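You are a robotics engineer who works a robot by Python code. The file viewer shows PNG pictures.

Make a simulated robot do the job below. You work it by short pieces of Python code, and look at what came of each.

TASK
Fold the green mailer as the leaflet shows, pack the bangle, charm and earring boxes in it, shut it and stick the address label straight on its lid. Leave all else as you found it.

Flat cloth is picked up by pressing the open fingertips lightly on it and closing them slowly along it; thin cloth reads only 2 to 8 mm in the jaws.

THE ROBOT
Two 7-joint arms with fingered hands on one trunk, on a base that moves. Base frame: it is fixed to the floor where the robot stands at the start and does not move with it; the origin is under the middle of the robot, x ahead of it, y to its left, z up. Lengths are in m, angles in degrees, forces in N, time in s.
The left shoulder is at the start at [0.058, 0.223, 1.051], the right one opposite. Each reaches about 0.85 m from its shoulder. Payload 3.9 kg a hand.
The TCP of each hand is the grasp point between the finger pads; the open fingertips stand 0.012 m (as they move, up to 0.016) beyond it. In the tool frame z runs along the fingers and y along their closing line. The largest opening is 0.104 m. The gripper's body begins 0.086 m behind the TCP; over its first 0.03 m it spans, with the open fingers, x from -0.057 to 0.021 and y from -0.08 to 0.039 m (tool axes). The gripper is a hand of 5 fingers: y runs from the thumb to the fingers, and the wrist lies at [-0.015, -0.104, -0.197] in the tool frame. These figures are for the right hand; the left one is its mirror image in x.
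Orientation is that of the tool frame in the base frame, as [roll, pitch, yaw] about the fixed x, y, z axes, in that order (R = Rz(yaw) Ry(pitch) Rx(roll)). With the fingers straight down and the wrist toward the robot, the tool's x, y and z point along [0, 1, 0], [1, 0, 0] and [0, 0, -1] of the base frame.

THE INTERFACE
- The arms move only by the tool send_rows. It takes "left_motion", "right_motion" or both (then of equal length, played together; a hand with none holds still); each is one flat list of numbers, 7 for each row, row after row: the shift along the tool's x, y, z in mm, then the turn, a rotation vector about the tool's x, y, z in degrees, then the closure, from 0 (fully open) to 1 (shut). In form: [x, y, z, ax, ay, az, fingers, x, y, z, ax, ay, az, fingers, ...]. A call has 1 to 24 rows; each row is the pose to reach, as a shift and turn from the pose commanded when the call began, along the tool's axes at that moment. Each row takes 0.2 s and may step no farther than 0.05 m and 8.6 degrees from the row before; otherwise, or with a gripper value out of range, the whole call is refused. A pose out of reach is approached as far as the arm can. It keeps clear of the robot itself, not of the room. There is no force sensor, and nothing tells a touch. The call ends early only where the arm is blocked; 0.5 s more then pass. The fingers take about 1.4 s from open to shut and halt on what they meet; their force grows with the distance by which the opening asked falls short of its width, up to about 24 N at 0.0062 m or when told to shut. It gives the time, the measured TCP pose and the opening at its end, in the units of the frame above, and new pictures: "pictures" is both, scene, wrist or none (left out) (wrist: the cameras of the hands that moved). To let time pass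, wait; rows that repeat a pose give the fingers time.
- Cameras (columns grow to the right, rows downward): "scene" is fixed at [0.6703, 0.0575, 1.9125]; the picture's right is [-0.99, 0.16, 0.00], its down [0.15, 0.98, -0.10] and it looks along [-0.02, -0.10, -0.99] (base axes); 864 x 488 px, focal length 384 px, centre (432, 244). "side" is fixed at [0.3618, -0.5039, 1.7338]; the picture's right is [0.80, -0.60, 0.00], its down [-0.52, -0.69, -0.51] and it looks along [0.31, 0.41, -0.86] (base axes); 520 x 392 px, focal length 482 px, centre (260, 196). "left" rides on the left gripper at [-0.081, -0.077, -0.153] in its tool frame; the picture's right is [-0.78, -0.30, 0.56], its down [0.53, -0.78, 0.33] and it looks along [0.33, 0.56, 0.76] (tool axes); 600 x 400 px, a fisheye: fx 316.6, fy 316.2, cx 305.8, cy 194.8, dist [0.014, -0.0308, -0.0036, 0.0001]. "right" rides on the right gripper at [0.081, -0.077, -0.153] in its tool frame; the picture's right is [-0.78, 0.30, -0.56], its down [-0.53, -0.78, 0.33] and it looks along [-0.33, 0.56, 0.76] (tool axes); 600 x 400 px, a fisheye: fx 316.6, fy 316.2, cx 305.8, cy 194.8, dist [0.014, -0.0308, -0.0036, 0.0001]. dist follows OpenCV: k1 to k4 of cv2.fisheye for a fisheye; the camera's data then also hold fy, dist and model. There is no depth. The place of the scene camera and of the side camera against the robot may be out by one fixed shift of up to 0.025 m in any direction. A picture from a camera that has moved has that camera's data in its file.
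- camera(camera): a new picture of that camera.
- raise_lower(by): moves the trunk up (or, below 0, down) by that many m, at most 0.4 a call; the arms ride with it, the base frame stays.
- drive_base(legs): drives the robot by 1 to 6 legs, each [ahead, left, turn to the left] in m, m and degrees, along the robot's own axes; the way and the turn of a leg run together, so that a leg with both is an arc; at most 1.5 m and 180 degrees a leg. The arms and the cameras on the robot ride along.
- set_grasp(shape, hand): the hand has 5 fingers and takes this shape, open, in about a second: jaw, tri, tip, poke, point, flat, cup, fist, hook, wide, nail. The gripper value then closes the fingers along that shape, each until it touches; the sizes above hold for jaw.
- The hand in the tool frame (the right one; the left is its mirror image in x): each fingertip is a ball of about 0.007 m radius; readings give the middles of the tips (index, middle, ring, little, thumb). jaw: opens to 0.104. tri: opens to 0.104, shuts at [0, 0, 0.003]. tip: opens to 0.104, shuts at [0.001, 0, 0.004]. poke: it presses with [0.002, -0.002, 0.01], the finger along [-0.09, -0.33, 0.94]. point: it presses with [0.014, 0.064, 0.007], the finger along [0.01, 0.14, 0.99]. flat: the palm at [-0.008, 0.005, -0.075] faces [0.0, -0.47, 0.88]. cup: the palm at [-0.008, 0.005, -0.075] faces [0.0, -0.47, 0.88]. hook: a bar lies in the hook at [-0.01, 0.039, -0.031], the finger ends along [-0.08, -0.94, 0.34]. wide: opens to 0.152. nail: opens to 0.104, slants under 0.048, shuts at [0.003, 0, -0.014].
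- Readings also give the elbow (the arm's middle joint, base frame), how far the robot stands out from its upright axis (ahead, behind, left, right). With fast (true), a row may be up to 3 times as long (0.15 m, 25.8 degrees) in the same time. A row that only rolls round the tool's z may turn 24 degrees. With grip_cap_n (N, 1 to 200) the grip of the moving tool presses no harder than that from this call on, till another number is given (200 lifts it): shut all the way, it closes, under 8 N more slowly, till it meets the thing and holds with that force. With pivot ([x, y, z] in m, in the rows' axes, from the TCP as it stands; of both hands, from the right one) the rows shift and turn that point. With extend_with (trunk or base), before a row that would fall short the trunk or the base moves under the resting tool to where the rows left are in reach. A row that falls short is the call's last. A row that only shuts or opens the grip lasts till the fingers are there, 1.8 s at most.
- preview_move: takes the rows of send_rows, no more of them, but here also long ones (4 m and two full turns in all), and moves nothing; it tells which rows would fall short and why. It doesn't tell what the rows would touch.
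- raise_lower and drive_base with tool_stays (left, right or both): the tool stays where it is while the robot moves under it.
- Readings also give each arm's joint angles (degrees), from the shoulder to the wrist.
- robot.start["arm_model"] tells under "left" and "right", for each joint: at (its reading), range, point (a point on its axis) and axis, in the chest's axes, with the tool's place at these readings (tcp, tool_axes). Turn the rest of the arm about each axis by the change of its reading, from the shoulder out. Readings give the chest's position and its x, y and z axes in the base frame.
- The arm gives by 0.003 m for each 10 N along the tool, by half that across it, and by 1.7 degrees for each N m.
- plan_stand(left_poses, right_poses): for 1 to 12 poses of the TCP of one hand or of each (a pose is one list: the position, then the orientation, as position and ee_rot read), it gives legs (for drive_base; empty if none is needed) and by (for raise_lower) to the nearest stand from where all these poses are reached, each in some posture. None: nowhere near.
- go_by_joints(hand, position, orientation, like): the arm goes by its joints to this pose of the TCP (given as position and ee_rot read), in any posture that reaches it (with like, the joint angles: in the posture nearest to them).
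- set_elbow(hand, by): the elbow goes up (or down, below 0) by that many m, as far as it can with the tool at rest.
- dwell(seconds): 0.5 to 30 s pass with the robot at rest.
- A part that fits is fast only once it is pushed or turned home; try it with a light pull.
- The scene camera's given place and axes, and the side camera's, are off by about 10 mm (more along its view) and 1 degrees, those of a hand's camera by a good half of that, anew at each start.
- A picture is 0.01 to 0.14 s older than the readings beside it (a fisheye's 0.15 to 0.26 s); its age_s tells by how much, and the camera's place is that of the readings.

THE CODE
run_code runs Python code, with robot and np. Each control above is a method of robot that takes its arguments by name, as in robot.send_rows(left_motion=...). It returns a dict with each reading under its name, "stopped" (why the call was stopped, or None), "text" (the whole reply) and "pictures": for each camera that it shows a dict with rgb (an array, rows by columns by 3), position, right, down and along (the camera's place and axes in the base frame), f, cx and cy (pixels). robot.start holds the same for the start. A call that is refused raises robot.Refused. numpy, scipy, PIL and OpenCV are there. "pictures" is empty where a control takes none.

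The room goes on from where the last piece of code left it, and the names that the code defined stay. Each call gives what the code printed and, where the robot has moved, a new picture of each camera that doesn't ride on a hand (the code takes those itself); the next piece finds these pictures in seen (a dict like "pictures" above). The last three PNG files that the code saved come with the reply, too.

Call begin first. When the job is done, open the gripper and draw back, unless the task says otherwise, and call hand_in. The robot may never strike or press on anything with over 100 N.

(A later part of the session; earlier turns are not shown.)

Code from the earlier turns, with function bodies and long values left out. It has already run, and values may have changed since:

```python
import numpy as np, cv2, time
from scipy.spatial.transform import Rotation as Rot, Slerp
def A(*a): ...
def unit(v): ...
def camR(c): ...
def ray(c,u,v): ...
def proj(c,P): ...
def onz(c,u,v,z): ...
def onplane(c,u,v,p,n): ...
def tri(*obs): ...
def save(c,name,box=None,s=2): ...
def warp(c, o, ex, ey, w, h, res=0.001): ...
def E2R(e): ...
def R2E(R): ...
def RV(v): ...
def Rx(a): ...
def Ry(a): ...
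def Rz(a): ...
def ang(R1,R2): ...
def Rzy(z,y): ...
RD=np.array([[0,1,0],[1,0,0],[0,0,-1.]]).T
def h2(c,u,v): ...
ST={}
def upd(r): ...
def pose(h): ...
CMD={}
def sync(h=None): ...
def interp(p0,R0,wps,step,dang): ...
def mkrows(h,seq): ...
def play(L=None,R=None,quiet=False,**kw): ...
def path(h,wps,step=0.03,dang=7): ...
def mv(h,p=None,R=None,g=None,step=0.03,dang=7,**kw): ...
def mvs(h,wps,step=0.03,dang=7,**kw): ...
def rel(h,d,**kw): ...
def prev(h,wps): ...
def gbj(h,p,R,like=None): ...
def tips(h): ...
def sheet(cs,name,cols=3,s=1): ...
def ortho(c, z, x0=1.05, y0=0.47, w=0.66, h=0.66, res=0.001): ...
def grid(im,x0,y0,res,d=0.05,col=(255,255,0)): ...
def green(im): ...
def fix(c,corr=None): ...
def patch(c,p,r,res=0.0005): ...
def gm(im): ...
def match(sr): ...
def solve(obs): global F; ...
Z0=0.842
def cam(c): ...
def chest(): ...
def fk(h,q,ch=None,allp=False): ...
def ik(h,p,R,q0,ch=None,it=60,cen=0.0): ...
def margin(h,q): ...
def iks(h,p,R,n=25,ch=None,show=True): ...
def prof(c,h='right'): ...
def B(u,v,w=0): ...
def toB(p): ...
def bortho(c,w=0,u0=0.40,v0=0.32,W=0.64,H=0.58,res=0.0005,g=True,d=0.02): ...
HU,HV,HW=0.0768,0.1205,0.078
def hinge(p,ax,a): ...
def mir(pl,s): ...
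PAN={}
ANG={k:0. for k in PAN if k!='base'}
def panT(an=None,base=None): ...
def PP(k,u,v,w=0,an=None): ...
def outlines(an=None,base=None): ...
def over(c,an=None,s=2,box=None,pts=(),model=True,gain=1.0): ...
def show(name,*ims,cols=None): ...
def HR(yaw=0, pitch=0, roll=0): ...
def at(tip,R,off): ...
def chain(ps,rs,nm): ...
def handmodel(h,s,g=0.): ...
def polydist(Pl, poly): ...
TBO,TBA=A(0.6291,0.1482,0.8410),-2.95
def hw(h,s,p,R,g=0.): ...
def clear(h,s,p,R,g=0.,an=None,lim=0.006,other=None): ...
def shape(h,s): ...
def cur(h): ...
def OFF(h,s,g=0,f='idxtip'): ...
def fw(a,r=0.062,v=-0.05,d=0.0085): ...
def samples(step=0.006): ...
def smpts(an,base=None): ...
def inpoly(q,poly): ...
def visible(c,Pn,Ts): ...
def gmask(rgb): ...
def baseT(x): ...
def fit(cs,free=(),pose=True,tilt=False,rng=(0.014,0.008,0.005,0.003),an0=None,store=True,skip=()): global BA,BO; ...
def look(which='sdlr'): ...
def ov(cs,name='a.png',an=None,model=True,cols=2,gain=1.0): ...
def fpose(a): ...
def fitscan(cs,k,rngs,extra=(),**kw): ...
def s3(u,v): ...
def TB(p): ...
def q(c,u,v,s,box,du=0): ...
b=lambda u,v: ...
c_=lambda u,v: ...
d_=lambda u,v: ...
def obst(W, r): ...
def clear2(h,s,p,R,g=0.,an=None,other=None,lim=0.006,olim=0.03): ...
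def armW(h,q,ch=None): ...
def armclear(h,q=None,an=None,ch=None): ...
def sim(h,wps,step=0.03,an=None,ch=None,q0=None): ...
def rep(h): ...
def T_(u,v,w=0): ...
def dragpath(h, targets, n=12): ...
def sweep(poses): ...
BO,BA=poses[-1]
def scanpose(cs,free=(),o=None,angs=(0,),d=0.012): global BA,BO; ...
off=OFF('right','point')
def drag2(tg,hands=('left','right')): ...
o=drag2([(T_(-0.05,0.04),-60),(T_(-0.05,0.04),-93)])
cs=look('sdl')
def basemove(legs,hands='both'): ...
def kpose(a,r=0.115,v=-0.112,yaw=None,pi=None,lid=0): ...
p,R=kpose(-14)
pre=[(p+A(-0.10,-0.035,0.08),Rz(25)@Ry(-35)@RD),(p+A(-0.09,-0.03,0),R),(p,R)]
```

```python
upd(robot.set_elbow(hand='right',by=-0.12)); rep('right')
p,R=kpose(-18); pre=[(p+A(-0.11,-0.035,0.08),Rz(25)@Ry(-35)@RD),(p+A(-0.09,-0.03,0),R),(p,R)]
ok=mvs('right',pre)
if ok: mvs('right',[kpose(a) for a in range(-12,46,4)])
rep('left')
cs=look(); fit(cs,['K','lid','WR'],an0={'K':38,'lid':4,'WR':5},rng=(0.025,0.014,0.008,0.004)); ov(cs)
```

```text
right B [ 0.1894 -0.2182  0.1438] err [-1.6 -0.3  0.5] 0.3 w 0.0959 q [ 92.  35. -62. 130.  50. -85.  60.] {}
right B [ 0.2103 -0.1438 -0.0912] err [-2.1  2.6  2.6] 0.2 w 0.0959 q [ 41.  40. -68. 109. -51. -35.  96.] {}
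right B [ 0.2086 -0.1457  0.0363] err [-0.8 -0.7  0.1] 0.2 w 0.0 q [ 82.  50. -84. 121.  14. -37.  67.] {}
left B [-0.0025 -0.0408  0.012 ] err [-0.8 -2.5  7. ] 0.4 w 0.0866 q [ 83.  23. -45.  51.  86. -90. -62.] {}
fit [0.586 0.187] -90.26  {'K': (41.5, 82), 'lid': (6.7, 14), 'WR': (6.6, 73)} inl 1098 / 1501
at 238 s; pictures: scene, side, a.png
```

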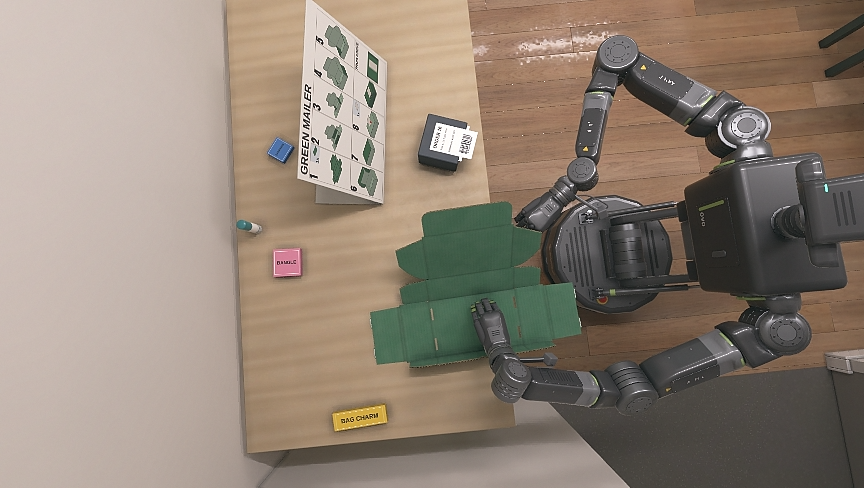

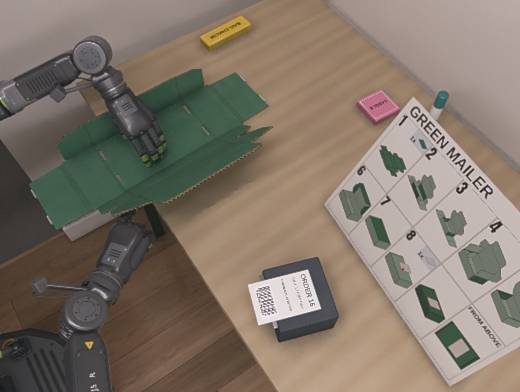

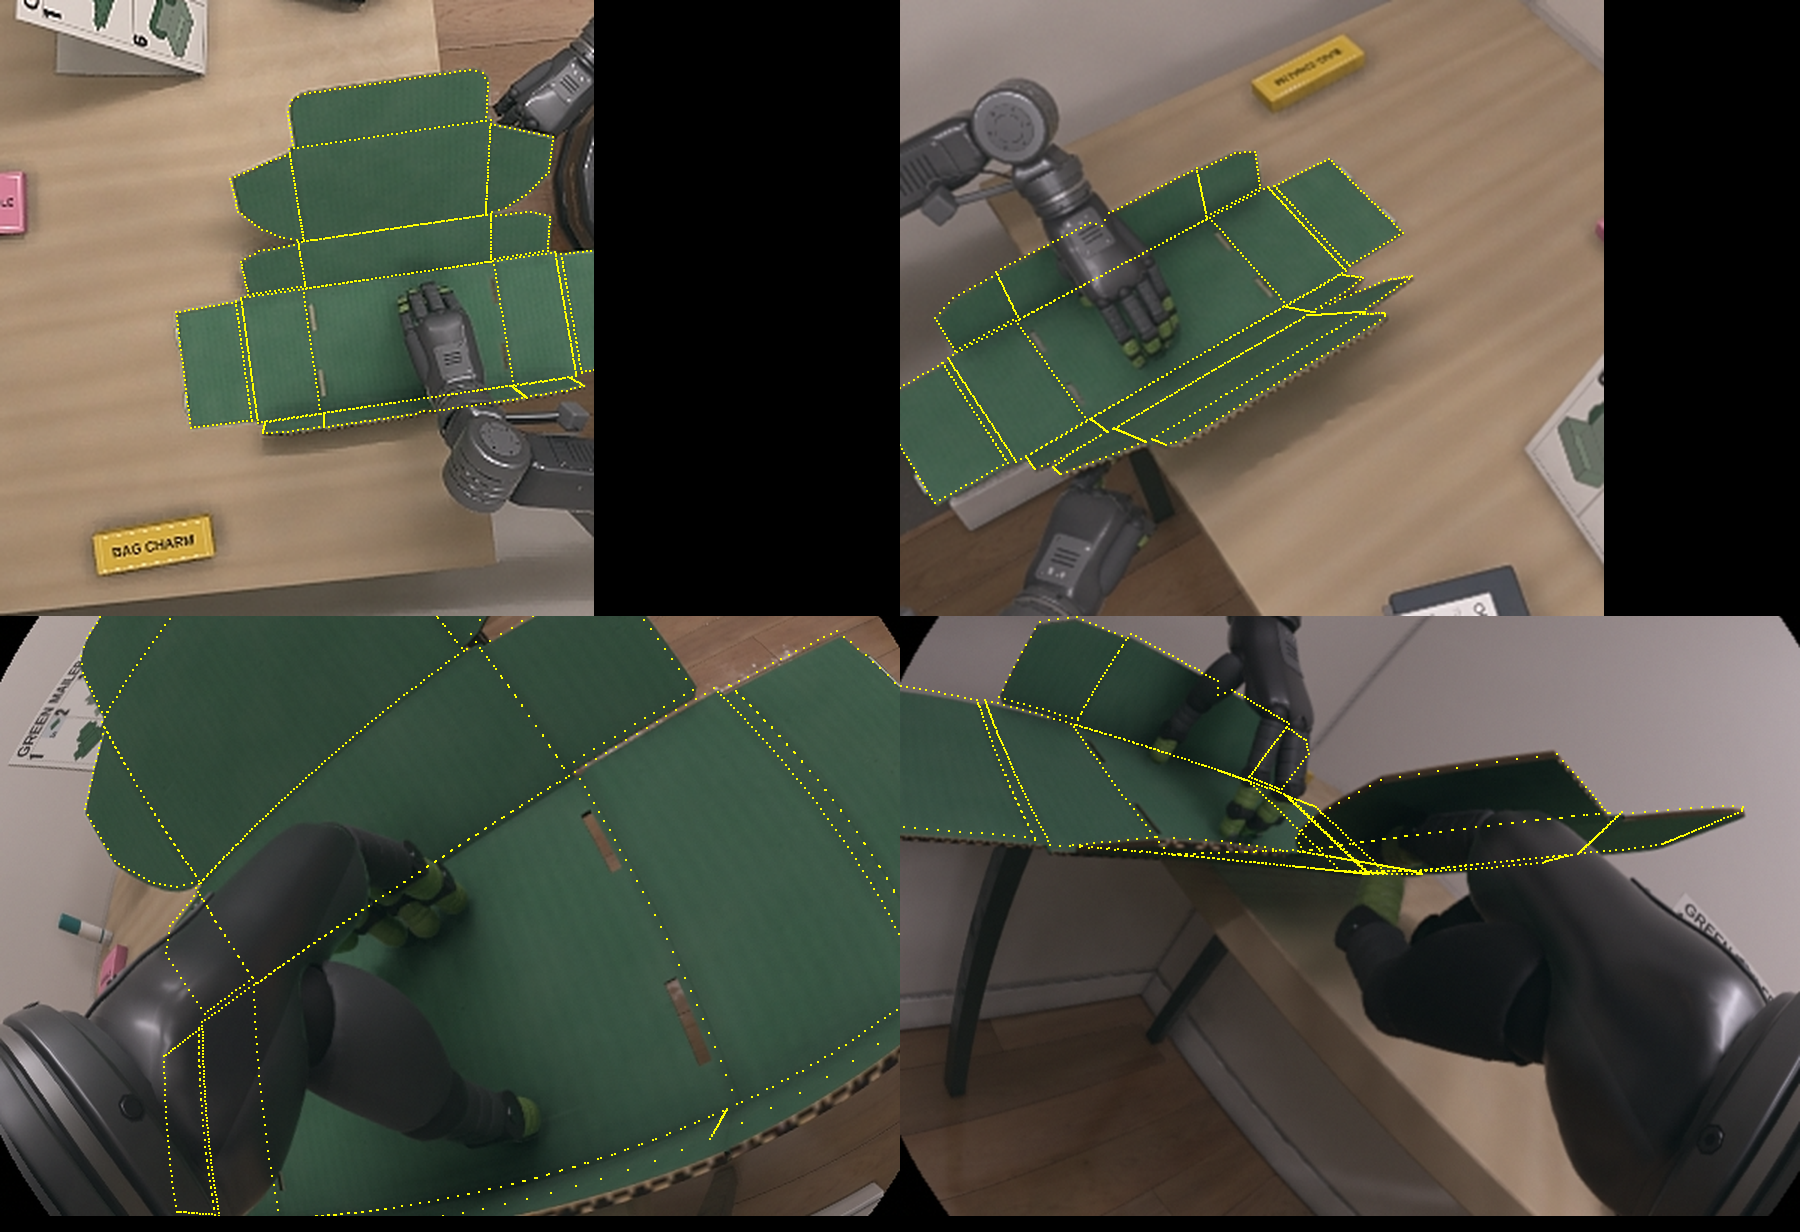

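```python
def kp2(a): return kpose(a,r=0.112,v=np.interp(a,[45,75],[-0.112,-0.055]),yaw=np.interp(a,[45,70,95],[36,55,65]),pi=np.interp(a,[45,70,95],[36,25,15]))
for a in(50,60,70,80,90,97): print(a,clear2('right','point',*kp2(a),an={'K':a,'lid':0,'WR':0},other=cur('left'),lim=0.003),clear(*cur('left'),an={'K':a-3,'lid':10},lim=-0.008))
w=[kp2(a) for a in range(48,97,4)]
sim('right',w,an={'K':90}); mvs('right',w); rep('left')
cs=look(); fit(cs,['K','lid','WR'],an0={'K':91,'lid':10,'WR':0},rng=(0.025,0.014,0.008,0.004))
mvs('right',[kp2(a) for a in range(90,44,-9)]); rel('right',Rz(BA)@A(0.035,-0.01,0.0))
cs=look(); ANG['lid']=-2; fitscan(cs,'K',[42,50,58],extra=['lid']); ov(cs[2:])
```

```text
50 {'lid:idx': 1, 'lid:idxtip': 1, 'WR:idx': 1} {}
60 {'lid:idx': 2, 'lid:idxtip': 1} {}
70 {'lid:idxtip': 1} {}
80 {'lid:idxtip': 1} {}
90 {'lid:idxtip': 1} {}
97 {'lid:idxtip': 1} {}
sim right err 0.0002 margin 0 {} q [ 134.    8. -147.   72.   25.   32.  101.] elbow [ 0.218  -0.2179  1.2221]
right B [ 0.1352 -0.0671  0.098 ] err [0.7 0.7 1.2] 0.2 w 0.0 q [ 135.    7. -148.   73.   26.   32.  100.] {'T': 11}
left B [-0.006  -0.0414  0.0105] err [-0.   0.2  5.5] 0.7 w 0.0847 q [ 83.  23. -45.  51.  87. -90. -62.] {}
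fit [0.5859 0.1859] -90.04  {'K': (88.7, 123), 'lid': (13.2, 48), 'WR': (2.9, 41)} inl 863 / 1130
right B [ 0.2039 -0.1468  0.0376] err [-1.7  0.7  1.6] 0.3 w 0.0964 q [ 102.   49. -107.  120.    4.  -32.   88.] {}
right B [ 0.2393 -0.1565  0.037 ] err [-1.4  0.3  1. ] 0.2 w 0.0964 q [ 102.   55. -108.  122.    3.  -28.   87.] {}
fit [0.5858 0.1862] -90.11  {'K': (53.1, 46), 'lid': (-2.3, 17)} inl 924 / 1314
at 245 s; pictures: scene, side, a.png
```

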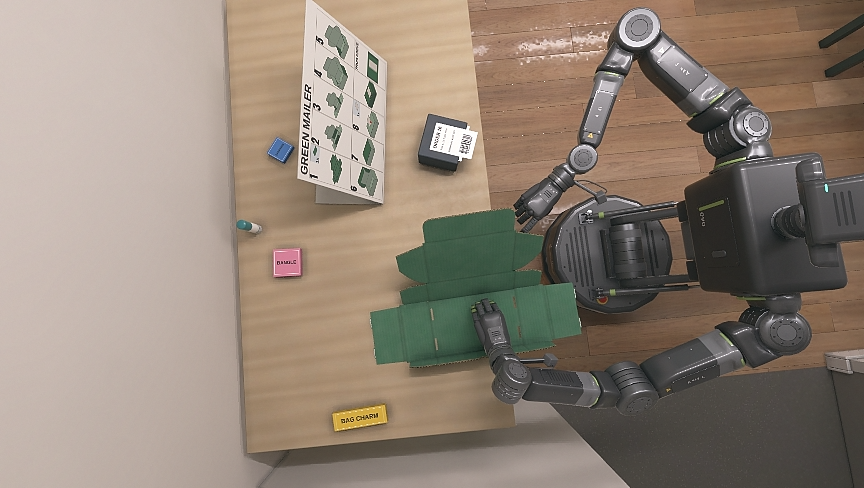

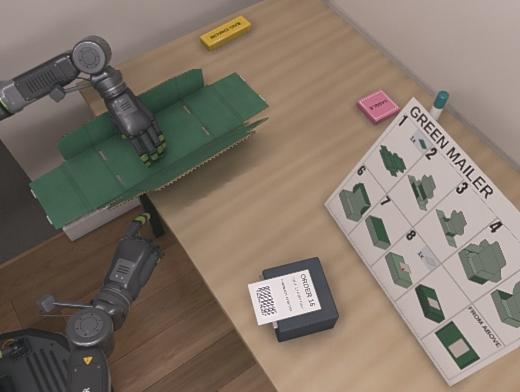

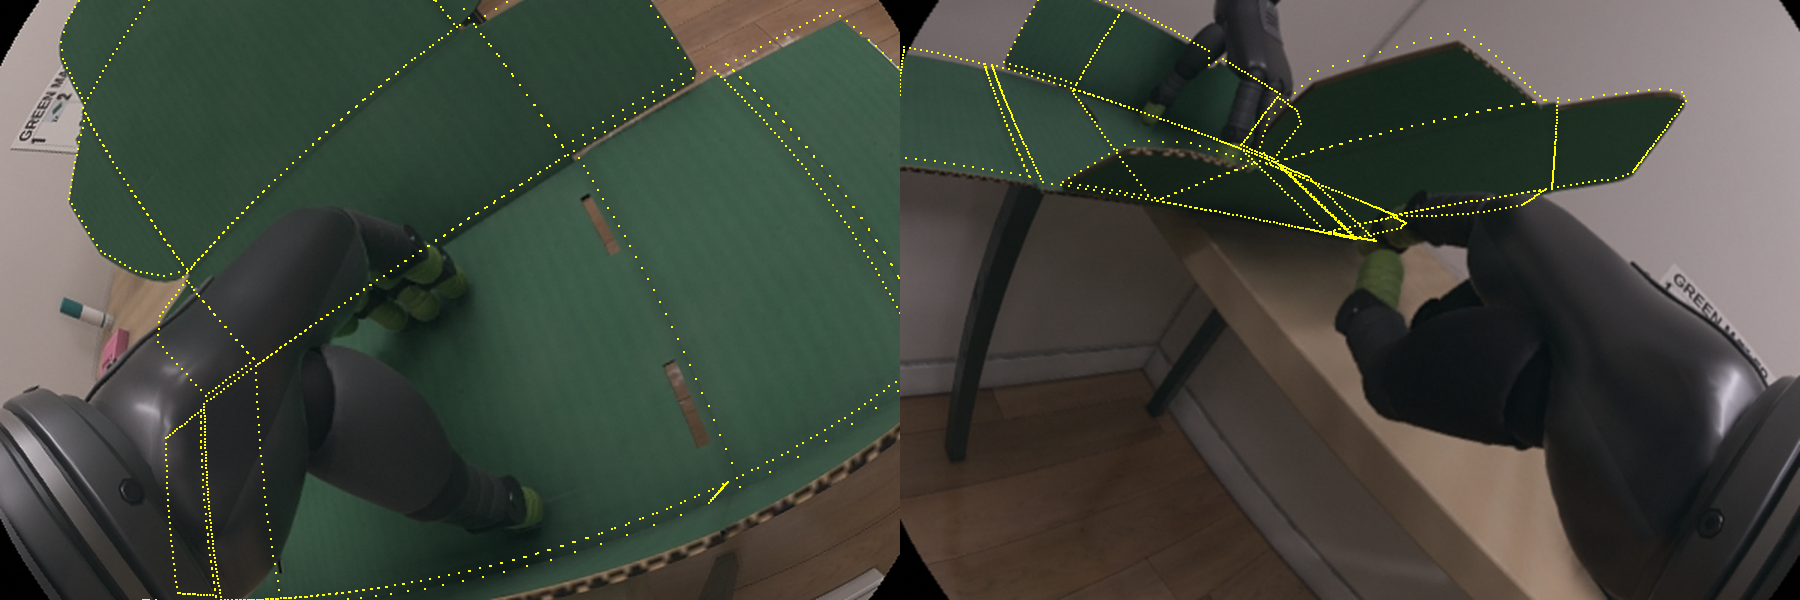

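```python
ANG.update(WR=0,lid=0)
res=[]
for g in(0,0.2,0.4):
  for pi in(10,20,30,40):
    for uf in(-0.035,-0.02,-0.005,0.01):
        R=HR(0,pi); p=at(B(uf,-0.04,0.0075),R,OFF('left','jaw',g,'midtip'))
        c=clear('left','jaw',p,R,g,an={'K':132},lim=0.004)
        c={k:v for k,v in c.items() if not(k.split(':')[0] in('base','TABLE') and k.split(':')[1][:3] in('idx','mid','rin'))}
        res.append((-min([4]+list(c.values())),g,pi,uf,c))
for r in sorted(res,key=lambda t:t[0])[:6]: print(r)
res=[]
for g in(0.2,0.4,0.55):
  for yaw in(0,20,45,70):
   for roll in(0,15,30):
    for uc in(-0.04,-0.03,-0.02):
        R=Rz(BA)@Ry(-roll)@Rz(yaw)@RD; p=B(uc,-0.04,0.0115)
        W,r_,nm=hw('left','jaw',p,R,g); p=p+A(0,0,Z0-(W[:,2]-r_).min())
        c=clear('left','jaw',p,R,g,an={'K':132},lim=0.004)
        c={k:v for k,v in c.items() if not(k.split(':')[0] in('base','TABLE'))}
        res.append((-min([4]+list(c.values())),g,yaw,roll,uc,c))
for r in sorted(res,key=lambda t:t[0])[:6]: print(r)
```

```text
(7, 0.2, 10, -0.035, {'F:idx': -5, 'F:mid': -2, 'F:ring': -4, 'F:lit': -3, 'F:palm': -2, 'TABLE:th': -6, 'TABLE:thtip': -7})
(7, 0.2, 10, -0.02, {'F:palm': 0, 'TABLE:th': -6, 'TABLE:thtip': -7})
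(7, 0.2, 10, -0.005, {'F:th': 2, 'F:palm': 4, 'TABLE:th': -6, 'TABLE:thtip': -7})
(7, 0.4, 10, -0.035, {'F:ring': 4, 'F:lit': 3, 'F:palm': 0, 'TABLE:th': -3, 'TABLE:thtip': -7})
(7, 0.4, 10, -0.02, {'TABLE:th': -3, 'TABLE:thtip': -7})
(8, 0, 10, -0.02, {'F:idx': -2, 'F:mid': 2, 'F:ring': -2, 'F:lit': 0, 'F:palm': -5, 'TABLE:th': -8, 'TABLE:thtip': -7})
(3, 0.2, 0, 15, -0.04, {'F:th': -3, 'F:thtip': 1, 'lid:mid': 1, 'lid:ring': 4, 'lid:lit': -3, 'lid:palm': 0})
(4, 0.2, 0, 30, -0.04, {'F:th': -2, 'F:thtip': -4, 'lid:idx': 2, 'lid:mid': 2, 'lid:ring': 1, 'lid:lit': -1})
(5, 0.2, 20, 15, -0.04, {'F:th': -5, 'F:thtip': -2, 'lid:idx': 3, 'lid:palm': 1})
(7, 0.2, 20, 30, -0.04, {'F:th': -5, 'F:thtip': -7, 'lid:idx': 3})
(8, 0.4, 0, 15, -0.04, {'F:th': -8, 'F:thtip': -7, 'lid:mid': 3, 'lid:lit': 3, 'lid:palm': 2})
(8, 0.4, 0, 30, -0.04, {'F:th': -8, 'F:thtip': -2})
at 245 s; pictures: none, as the robot has not moved
```

```python
res=[]
for g in(0,0.15,0.3):
 for yaw in(0,15,30,45):
  for pi in(0,10,20):
   for vf in(-0.06,-0.04):
    for uf in(-0.025,-0.012,0.0):
        R=HR(yaw,pi); p=at(B(uf,vf,0.0075),R,OFF('left','jaw',g,'midtip'))
        c=clear('left','jaw',p,R,g,an={'K':132},lim=0.008)
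        c={k:v for k,v in c.items() if not(k.split(':')[0] in('base','TABLE') and k.split(':')[1][:3] in('idx','mid','rin')) and not(pi==0 and k.startswith('TABLE:th'))}
        res.append((-min([8]+list(c.values())),-uf,g,yaw,pi,vf,c))
for r in sorted(res,key=lambda t:t[:2])[:12]: print(r)
```

```text
(-8, 0.025, 0.15, 0, 0, -0.06, {})
(-8, 0.025, 0.15, 0, 0, -0.04, {})
(-7, 0.025, 0, 0, 0, -0.06, {'F:palm': 7})
(-7, 0.025, 0, 0, 0, -0.04, {'F:palm': 7})
(-7, 0.025, 0.15, 15, 0, -0.06, {'T:wrist': 7})
(-6, 0.025, 0, 15, 0, -0.06, {'F:ring': 8, 'F:lit': 6})
(-6, 0.025, 0, 15, 0, -0.04, {'F:ring': 8, 'F:lit': 6})
(-6, 0.025, 0.15, 15, 0, -0.04, {'T:wrist': 6})
(-5, 0.012, 0, 0, 0, -0.06, {'T:wrist': 5, 'T:wristtip': 7})
(-5, 0.012, 0, 0, 0, -0.04, {'T:wrist': 5, 'T:wristtip': 7})
(-3, 0.012, 0.15, 15, 10, -0.06, {'F:lit': 4, 'F:th': 5, 'F:palm': 3})
(-3, 0.025, 0, 30, 0, -0.06, {'F:ring': 7, 'F:lit': 3, 'F:th': 7})
at 245 s; pictures: none, as the robot has not moved
```

```python
rel('left',A(0,0,0.115),quiet=True)
R=HR(0,-1); pL=at(B(-0.02,-0.04,0.0075),R,OFF('left','jaw',0.1,'midtip'))
mv('left',pL+A(0,0,0.105),R,g=0.1,quiet=True); mv('left',pL+A(0,0,0.01),quiet=True); mv('left',pL-A(0,0,0.006),step=0.005)
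def kp3(a): return kpose(a,r=0.065,v=-0.045,yaw=np.interp(a,[45,90,130],[55,70,72]),pi=np.interp(a,[45,70,95,135],[32,30,22,8]))
for a in(42,53,70,90,110,130,135): print(a,clear2('right','point',*kp3(a),an={'K':max(a,53)},other=cur('left'),lim=0.003))
upd(robot.set_elbow(hand='right',by=-0.12)); rep('right')
p,R=kp3(42); pre=[(p+Rz(BA)@A(0.03,-0.02,0),R),(p,R)]
print({k:v for pp,RR,_ in path('right',pre) for k,v in clear2('right','point',pp,RR).items()})
sim('right',pre+[kp3(a) for a in range(50,136,10)],an={'K':90})
print(prev('right',pre+[kp3(a) for a in range(50,136,10)]).split('\n')[0])
```

```text
left B [-0.0724 -0.0508  0.0114] err [-0.1 -1.7  5.3] 1.1 w 0.0946 q [ 82.  28. -43.  48.  88. -96. -72.] {}
42 {}
53 {'K:idx': 2, 'K:idxtip': 1}
70 {'K:idxtip': 1}
90 {'K:idxtip': 1}
110 {'K:idxtip': 1}
130 {'K:idxtip': 1}
135 {'K:idxtip': 1}
right B [ 0.2399 -0.1561  0.0367] err [-1.5  0.2  0.7] 0.3 w 0.0964 q [ 64.  53. -62. 122.  30. -35.  43.] {}
{}
sim right err 0.0001 margin 32 {} q [100.  12. -87.  55. 117. -54. -41.] elbow [ 0.2632 -0.2336  1.0531]
every row is in reach
at 252 s; pictures: scene, side
```

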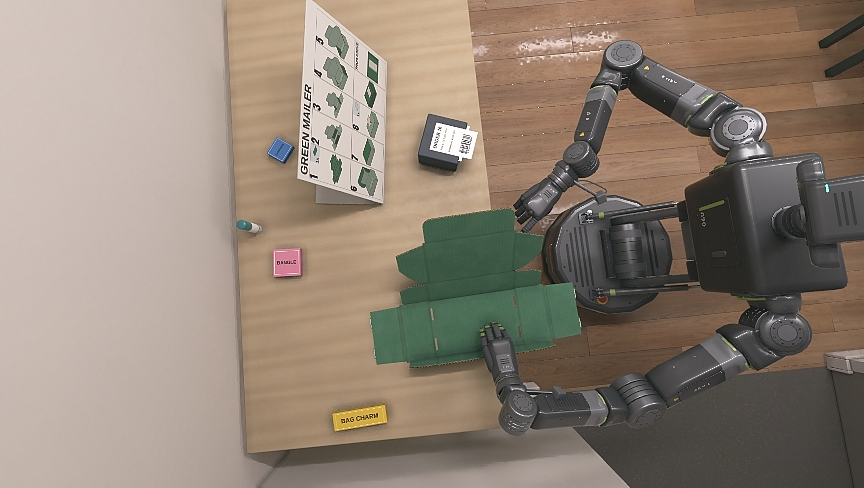

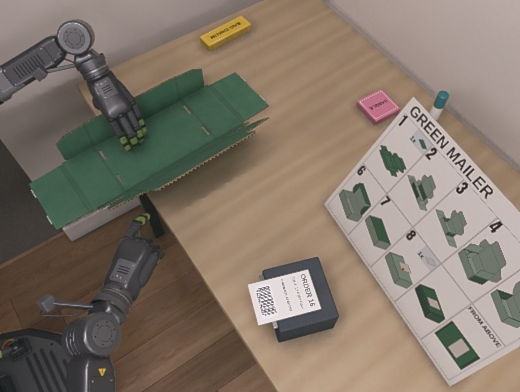

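```python
mvs('right',pre); mvs('right',[kp3(a) for a in range(50,126,5)]); rep('left')
cs=look(); fit(cs,['K','lid'],an0={'K':120,'lid':2},rng=(0.025,0.014,0.008,0.004),tilt=True); ov(cs)
```

```text
right B [ 0.1813 -0.0651  0.004 ] err [-1.   2.5  0.4] 0.4 w 0.0964 q [ 83.  37. -81.  87. 101. -21. -26.] {}
right B [ 0.1098 -0.05    0.0481] err [0.7 0.8 1.3] 0.3 w 0.0002 q [ 97.  13. -80.  57. 111. -55. -39.] {'lid': 8, 'T': -43, 'WR': 21}
left B [-0.0737 -0.051   0.0124] err [-0.3 -0.4  6.3] 1.3 w 0.0953 q [ 82.  28. -42.  49.  88. -97. -72.] {}
fit [0.5865 0.1872] -90.49 ('tilt', array([-0.0009,  0.4483, -0.6127])) {'K': (121.3, 93), 'lid': (1.4, 27)} inl 845 / 1106
at 257 s; pictures: scene, side, a.png
```

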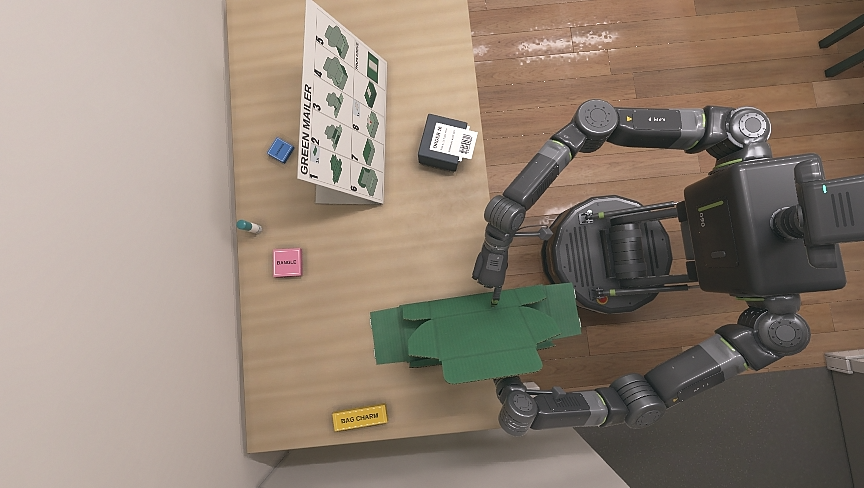

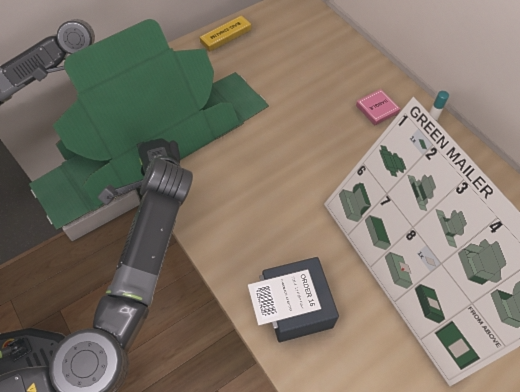

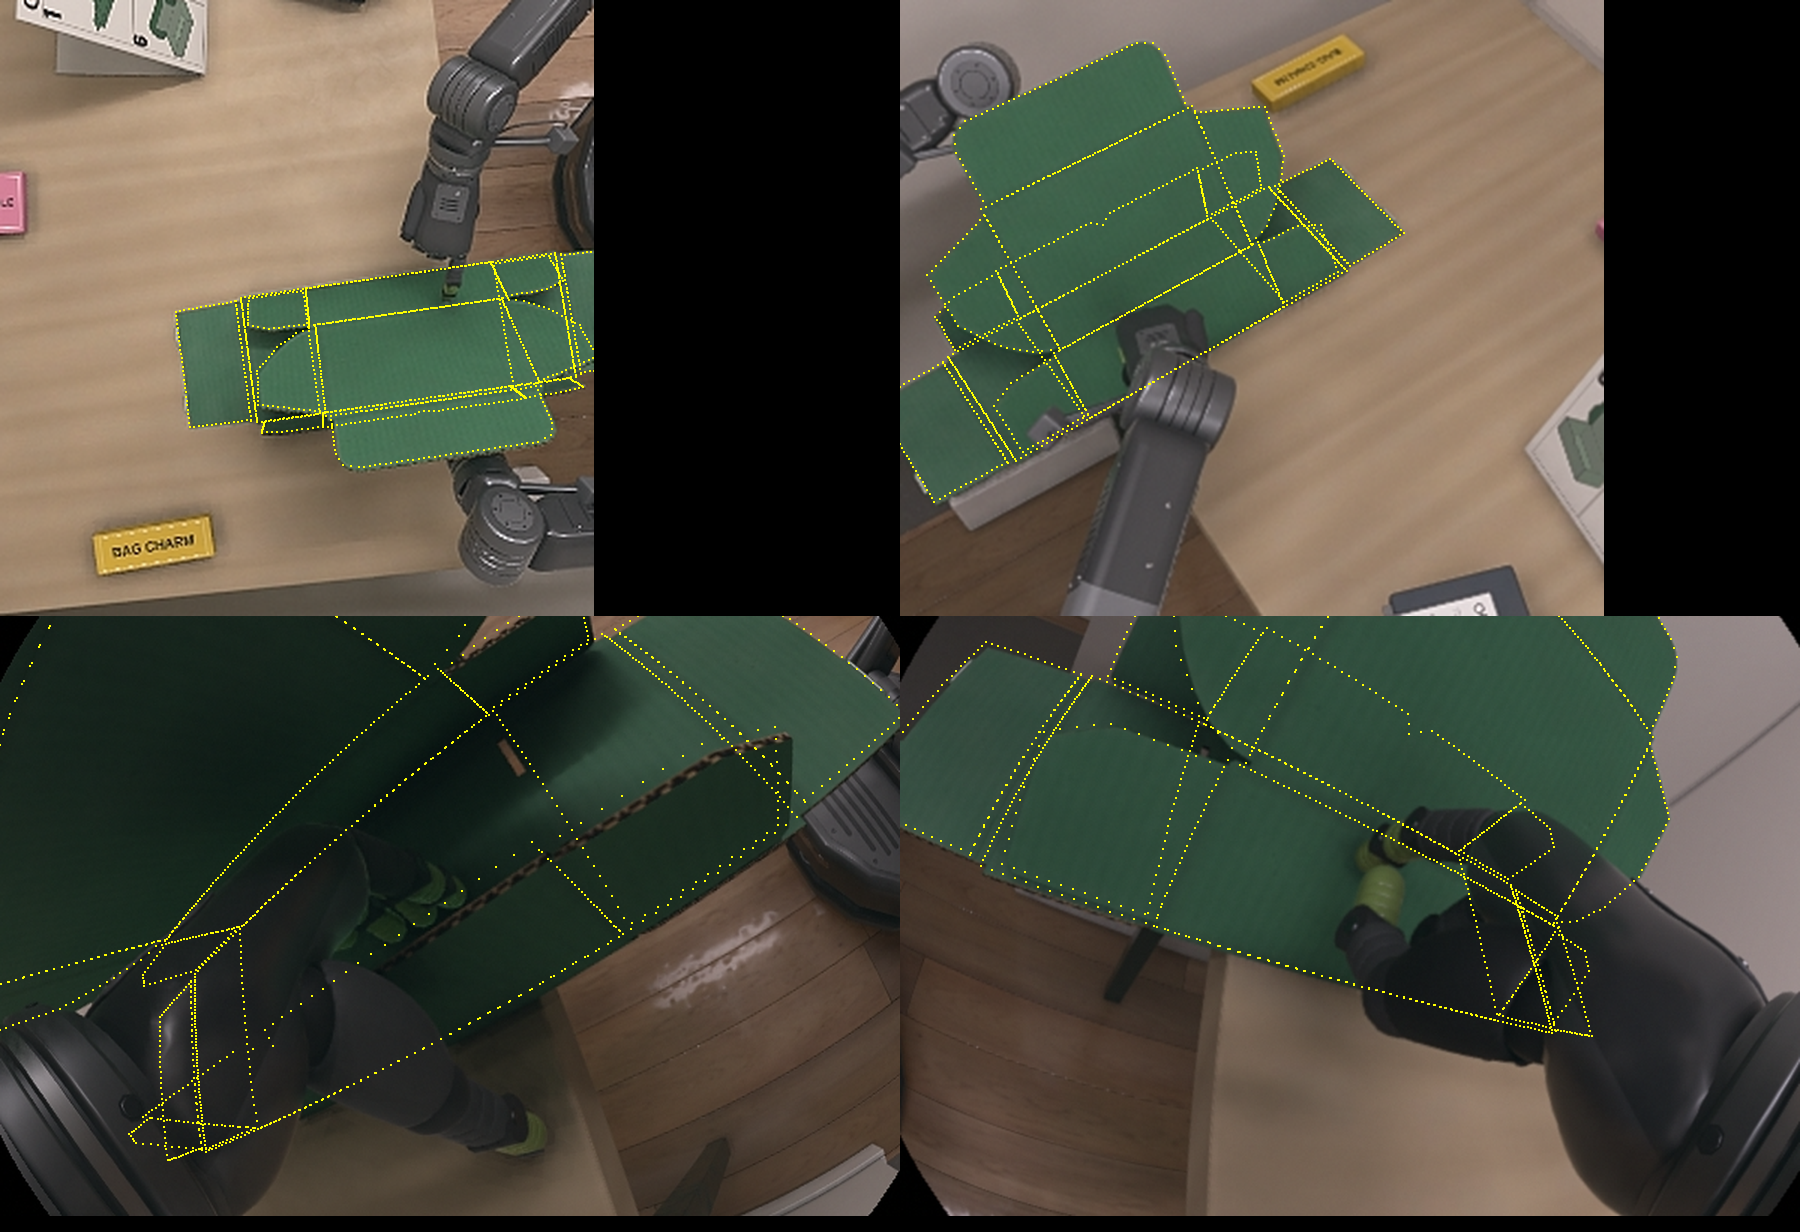

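```python
mvs('right',[kp3(a) for a in range(120,64,-8)],quiet=True)
cs=look(); ANG['lid']=0; fitscan(cs,'K',[78,85],extra=['lid','F']);
```

```text
fit [0.5867 0.1867] -90.26  {'K': (77.1, 99), 'lid': (1.0, 12), 'F': (90.5, 53)} inl 934 / 1163
at 259 s; pictures: scene, side
```

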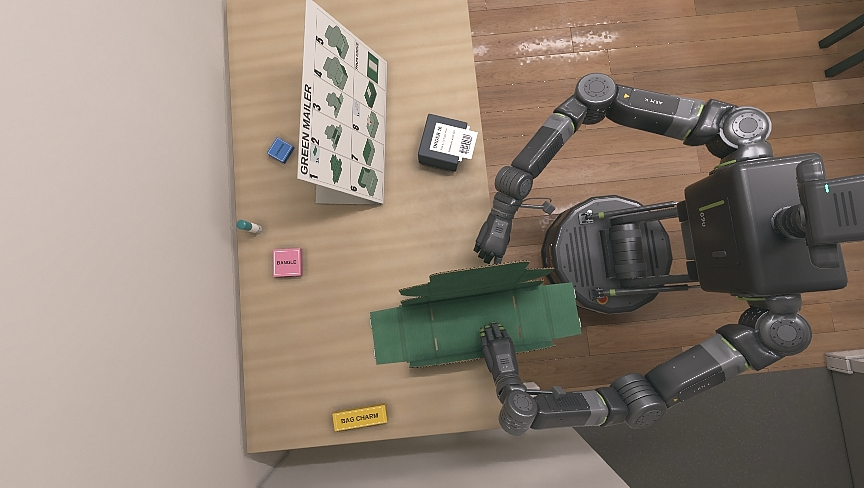

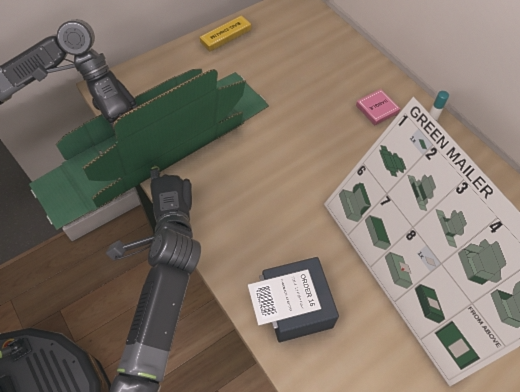

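```python
mvs('right',[kp3(a) for a in list(range(80,131,8))+[132,135,138]],quiet=True)
cs=look(); fit(cs,['K','lid'],an0={'K':134,'lid':0},rng=(0.02,0.01,0.004))
mvs('right',[kp3(a) for a in range(130,72,-8)],quiet=True)
cs=look(); ANG['lid']=0; fitscan(cs,'K',[84,90],extra=['lid','F']);
```

```text
fit [0.5864 0.1867] -90.12  {'K': (134.8, 72), 'lid': (-0.9, 23)} inl 786 / 942
fit [0.5864 0.1865] -90.17  {'K': (88.2, 133), 'lid': (-1.0, 74), 'F': (90.4, 58)} inl 961 / 1081
at 264 s; pictures: scene, side
```

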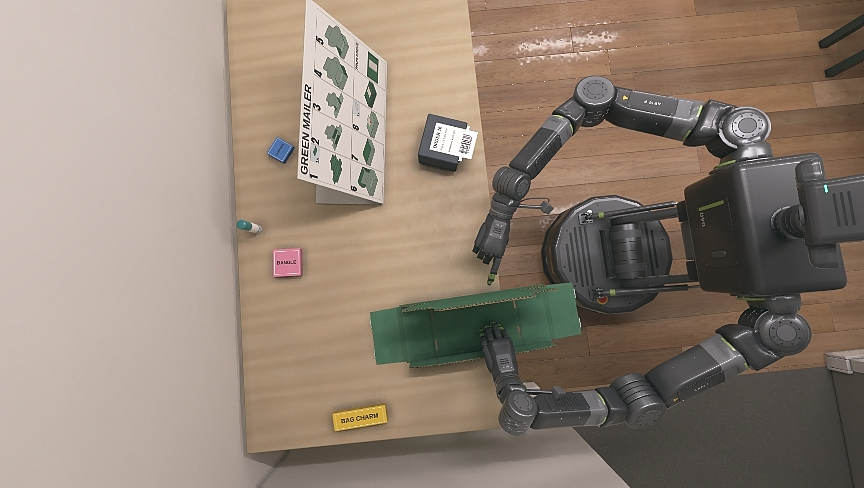

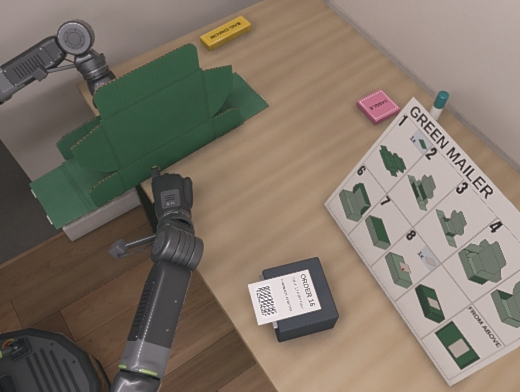

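```python
lib7=r'''
_HM={}
_handmodel=handmodel
def handmodel(h,s,g=0.):
    k=(h,s,round(float(g),2))
    if k not in _HM: _HM[k]=_handmodel(h,s,k[2])
    return _HM[k]
def dists(W,r,Ts,other=None):
    d=np.min([polydist((W-T[:3,3])@T[:3,:3],PAN[k][3]) for k,T in Ts.items()],0)-r
    q=(W-TBO)@Rz(TBA); d=np.minimum(d,np.linalg.norm(np.maximum(0,np.c_[-0.123-q[:,0],q[:,1]-0.318,q[:,2]]),axis=1)-r)
    for v in obst(W,r).values(): d=np.minimum(d,v-0.02)
    if other is not None:
        from scipy.spatial.distance import cdist
        W2,r2,_=hw(*other); d=np.minimum(d,(cdist(W,W2)-r2[None]).min(1)-r-0.015)
    return d
def planfinger(h,s,keys,yaws,pitches,rolls=(0,),pref=None,other=None,g=0.,want=0.008,f='idxtip',free=0.02):
    # keys: list of (tip position, angles); returns smooth attitudes with the best clearance
    M,nm=handmodel(h,s,g); o=OFF(h,s,g,f); use=np.linalg.norm(M[:,:3]-o,axis=1)>free
    M=M[use]; C=np.array([(y,p,r) for y in yaws for p in pitches for r in rolls],float)
    Rs=[HR(y,p,0)@RV(A(0,0.6,0.8)*r) for y,p,r in C]; loc=np.concatenate([(M[:,:3]-o)@R.T for R in Rs]); rr=np.tile(M[:,3],len(C))
    cost=[];dm=[]
    for tp,an in keys:
        d=dists(tp+loc,rr,panT(an),other).reshape(len(C),-1); dm.append(d.min(1))
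        c=(np.maximum(0,want-d.min(1))*1000)**2
        if pref is not None: c=c+(((C-A(pref))/A(30,20,20))**2).sum(1)
        cost.append(c)
    Tm=(((C[:,None]-C[None])/12)**2).sum(2); acc=cost[0]; bk=[]
    for c in cost[1:]:
        t=acc[:,None]+Tm; bk.append(t.argmin(0)); acc=t.min(0)+c
    i=acc.argmin(); ii=[i]
    for b in bk[::-1]: i=b[i]; ii.append(i)
    ii=ii[::-1]
    print([(tuple(int(x) for x in C[i]),round(d[i]*1000)) for i,d in zip(ii,dm)])
    return [Rs[i] for i in ii]
def follow(h,s,fn,knots,Rs,aa,g=0.,f='idxtip'):
    sl=Slerp(knots,Rot.from_matrix(np.array(Rs))); o=OFF(h,s,g,f)
    out=[]
    for a in aa:
        R=sl(float(np.clip(a,knots[0],knots[-1]))).as_matrix(); out.append((at(fn(a),R,o),R))
    return out
def eartip(k,h=0.04,r=0.058,d=0.0095):
    su=1 if k[0]=='K' else -1; sv=1 if k[2]=='L' else -1
    return lambda e: PP(k,su*(HU+h),sv*(0.117+r),-d,{k:e})
'''
open('lib7.py','w').write(lib7); exec(lib7)
ANG['lid']=-1
kn=[-15,0,30,60,90,115,138]; fn=eartip('KER')
Rs=planfinger('right','point',[(fn(e),{'KER':max(e,0)}) for e in kn],range(50,161,10),range(0,41,10),pref=(100,15,0),other=cur('left'))
w=follow('right','point',fn,kn,Rs,np.arange(-15,136,7.5))
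p,R=w[0]; pre=[(CMD['right'][0]+Rz(BA)@A(0.04,-0.05,0.01),None),(p+Rz(BA)@A(0.04,0,0.0),R),(p,R)]
print({k:v for pp,RR,_ in path('right',pre) for k,v in clear2('right','point',pp,RR).items()})
sim('right',pre+w); print(prev('right',pre[1:]+w[::2]).split('\n')[0])
```

```text
[((120, 20, 0), 23), ((120, 20, 0), 8), ((110, 20, 0), 12), ((100, 20, 0), 15), ((100, 20, 0), 16), ((90, 20, 0), 10), ((80, 30, 0), 15)]
{}
sim right err 0.0002 margin 13 {} q [  84.   -5.  -88.   92.    8. -102.   91.] elbow [ 0.256  -0.1379  0.9627]
every row is in reach
at 264 s; pictures: scene, side
```

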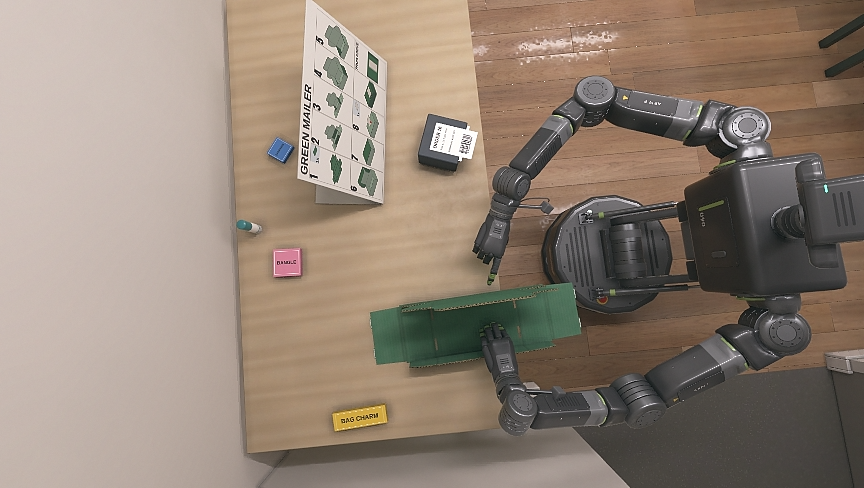

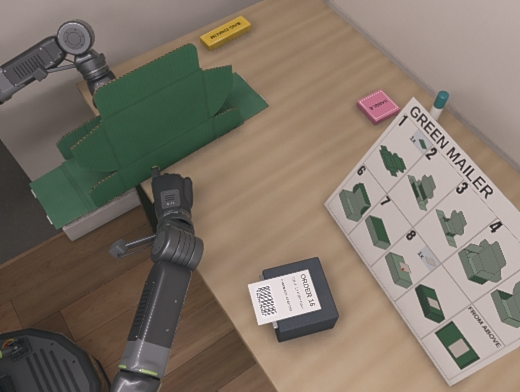

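```python
def hold(h,uf,vf,yaw=0,g=0.1,lift=0.02,depth=0.005,pitch=-1):
    R=HR(yaw,pitch); p=at(B(uf,vf,0.0075),R,OFF(h,'jaw',g,'midtip'))
    if lift: mv(h,A(*CMD[h][0][:2],max(CMD[h][0][2],p[2]+lift)),quiet=True)
    mv(h,p+A(0,0,lift),R,g=g,quiet=True); mv(h,p+A(0,0,0.008),quiet=True); mv(h,p-A(0,0,depth),step=0.005)
hold('left',-0.02,-0.005)
mvs('right',pre); mvs('right',follow('right','point',fn,kn,Rs,np.arange(-10,126,7.5)))
cs=look(); fit(cs,['KER','K'],an0={'KER':123},rng=(0.02,0.01,0.004)); 
mvs('right',follow('right','point',fn,kn,Rs,np.arange(115,59,-10)),quiet=True)
cs=look(); fitscan(cs,'KER',[70,85,100],extra=['K']); ov(cs[2:])
```

```text
left B [-0.0725 -0.0161  0.013 ] err [-0.4 -1.6  5.9] 1.2 w 0.0942 q [ 91.  19. -44.  25.  84. -96. -84.] {}
right B [ 0.1446 -0.2134  0.0204] err [ 1.5 -0.2  2.1] 0.3 w 0.0959 q [ 85.  34. -82. 127.  29. -69.  66.] {}
right B [ 0.0332 -0.151   0.0157] err [-0.9  2.  -0.6] 0.3 w 0.0959 q [  87.   -3.  -88.   95.   16. -100.   91.] {}
fit [0.5868 0.1866] -90.29  {'KER': (123.9, 44), 'K': (90.7, 92)} inl 843 / 1367
fit [0.5866 0.1864] -90.27  {'KER': (79.7, 55), 'K': (90.0, 67)} inl 823 / 1204
at 278 s; pictures: scene, side, a.png
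```

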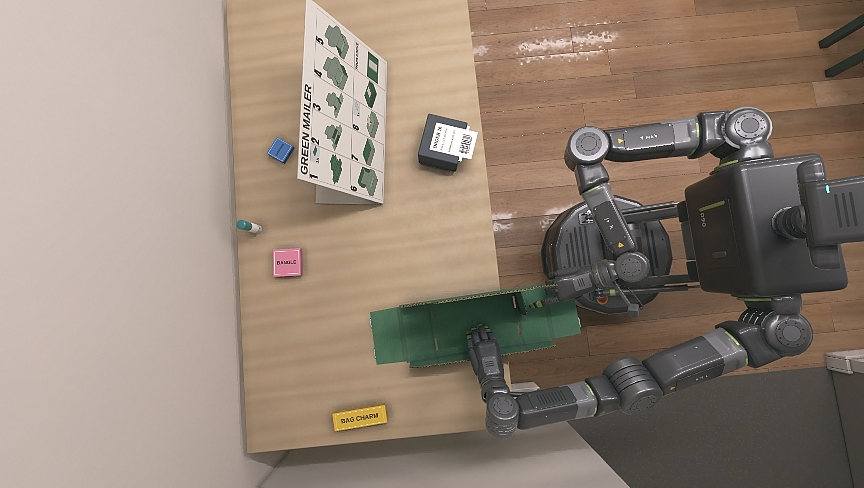

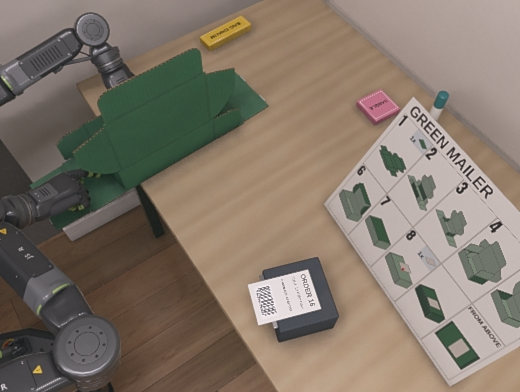

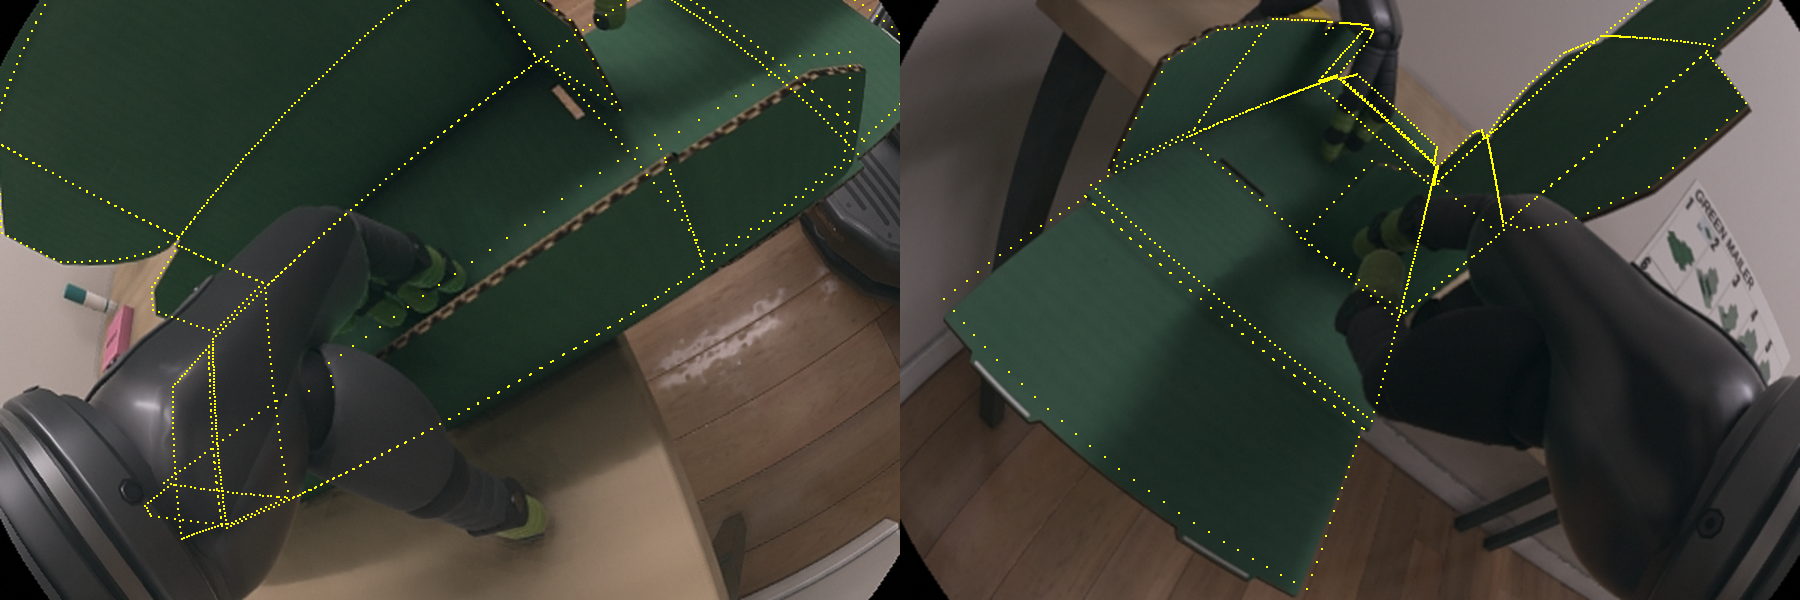

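```python
for a0 in (80,85,90):
    fit(cs,['F','FER'],an0={'F':a0},store=False,rng=(0.008,0.005,0.003),pose=False)
for c in cs: print(c['name'],end=' '); fit([c],['F'],an0={'F':86},store=False,rng=(0.008,0.005,0.003),pose=False)
print(toB(cs[2]['position']))
print(clear(*cur('left'),lim=0.01))
```

```text
fit [0.5866 0.1864] -90.27  {'F': (88.6, 37), 'FER': (-2.7, 43)} inl 797 / 1203
fit [0.5866 0.1864] -90.27  {'F': (89.2, 35), 'FER': (1.0, 64)} inl 816 / 1210
fit [0.5866 0.1864] -90.27  {'F': (90.6, 50), 'FER': (0.0, 58)} inl 825 / 1195
scene fit [0.5866 0.1864] -90.27  {'F': (90.0, 24)} inl 271 / 403
side fit [0.5866 0.1864] -90.27  {'F': (91.2, 7)} inl 274 / 365
left fit [0.5866 0.1864] -90.27  {'F': (85.5, 17)} inl 93 / 131
right fit [0.5866 0.1864] -90.27  {'F': (90.5, 14)} inl 221 / 324
[-0.1452 -0.0975  0.165 ]
{'base:idx': 2, 'base:idxtip': -4, 'base:mid': 2, 'base:midtip': -5, 'base:ring': 6, 'base:ringtip': 0, 'F:palm': 8, 'TABLE:idx': 3, 'TABLE:idxtip': -3, 'TABLE:mid': 3, 'TABLE:midtip': -4, 'TABLE:ring': 7, 'TABLE:ringtip': 1, 'TABLE:th': 8, 'TABLE:thtip': 0}
at 278 s; pictures: none, as the robot has not moved
```

```python
mvs('right',follow('right','point',fn,kn,Rs,[70,80,90,100,110,120,128,134,138]),quiet=True)
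mvs('right',follow('right','point',fn,kn,Rs,np.arange(128,67,-10)),quiet=True)
cs=look(); fitscan(cs,'KER',[85,95],extra=['K'])
kn2=[-15,0,30,60,90,115,138]; fn2=eartip('FER')
Rs2=planfinger('right','point',[(fn2(e),{'FER':max(e,0)}) for e in kn2],range(50,141,10),range(0,41,10),pref=(100,15,0),other=cur('left'))
w=follow('right','point',fn2,kn2,Rs2,np.arange(-15,136,7.5))
p,R=w[0]; pre=[(CMD['right'][0]+Rz(BA)@A(-0.01,-0.05,0.02),None),(p+Rz(BA)@A(0.0,-0.04,0.02),R),(p,R)]
print({k:v for pp,RR,_ in path('right',pre,step=0.01) for k,v in clear2('right','point',pp,RR,other=cur('left')).items()})
sim('right',pre+w); print(prev('right',pre[1:]+w[::2]).split('\n')[0])
```

```text
fit [0.5865 0.1865] -90.03  {'KER': (91.9, 58), 'K': (88.4, 120)} inl 949 / 1223
[((70, 20, 0), 19), ((60, 20, 0), 7), ((70, 20, 0), 12), ((80, 20, 0), 15), ((90, 20, 0), 16), ((90, 20, 0), 15), ((90, 20, 0), 11)]
{}
sim right err 0.0737 margin 0 {} q [ 93.  -8. -91.  85.  26. -91.  91.] elbow [ 0.2636 -0.1165  1.0138]
right hand would fall short: row 1, 2, 3, 4, 5, 6, 7 (row 1: the arm would meet the other arm; short by 0.069 m and 11.0 degrees; another posture of the arm reaches the last pose; with extend_with the robot looks for a place from which the rows are in reach)
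at 282 s; pictures: scene, side
```

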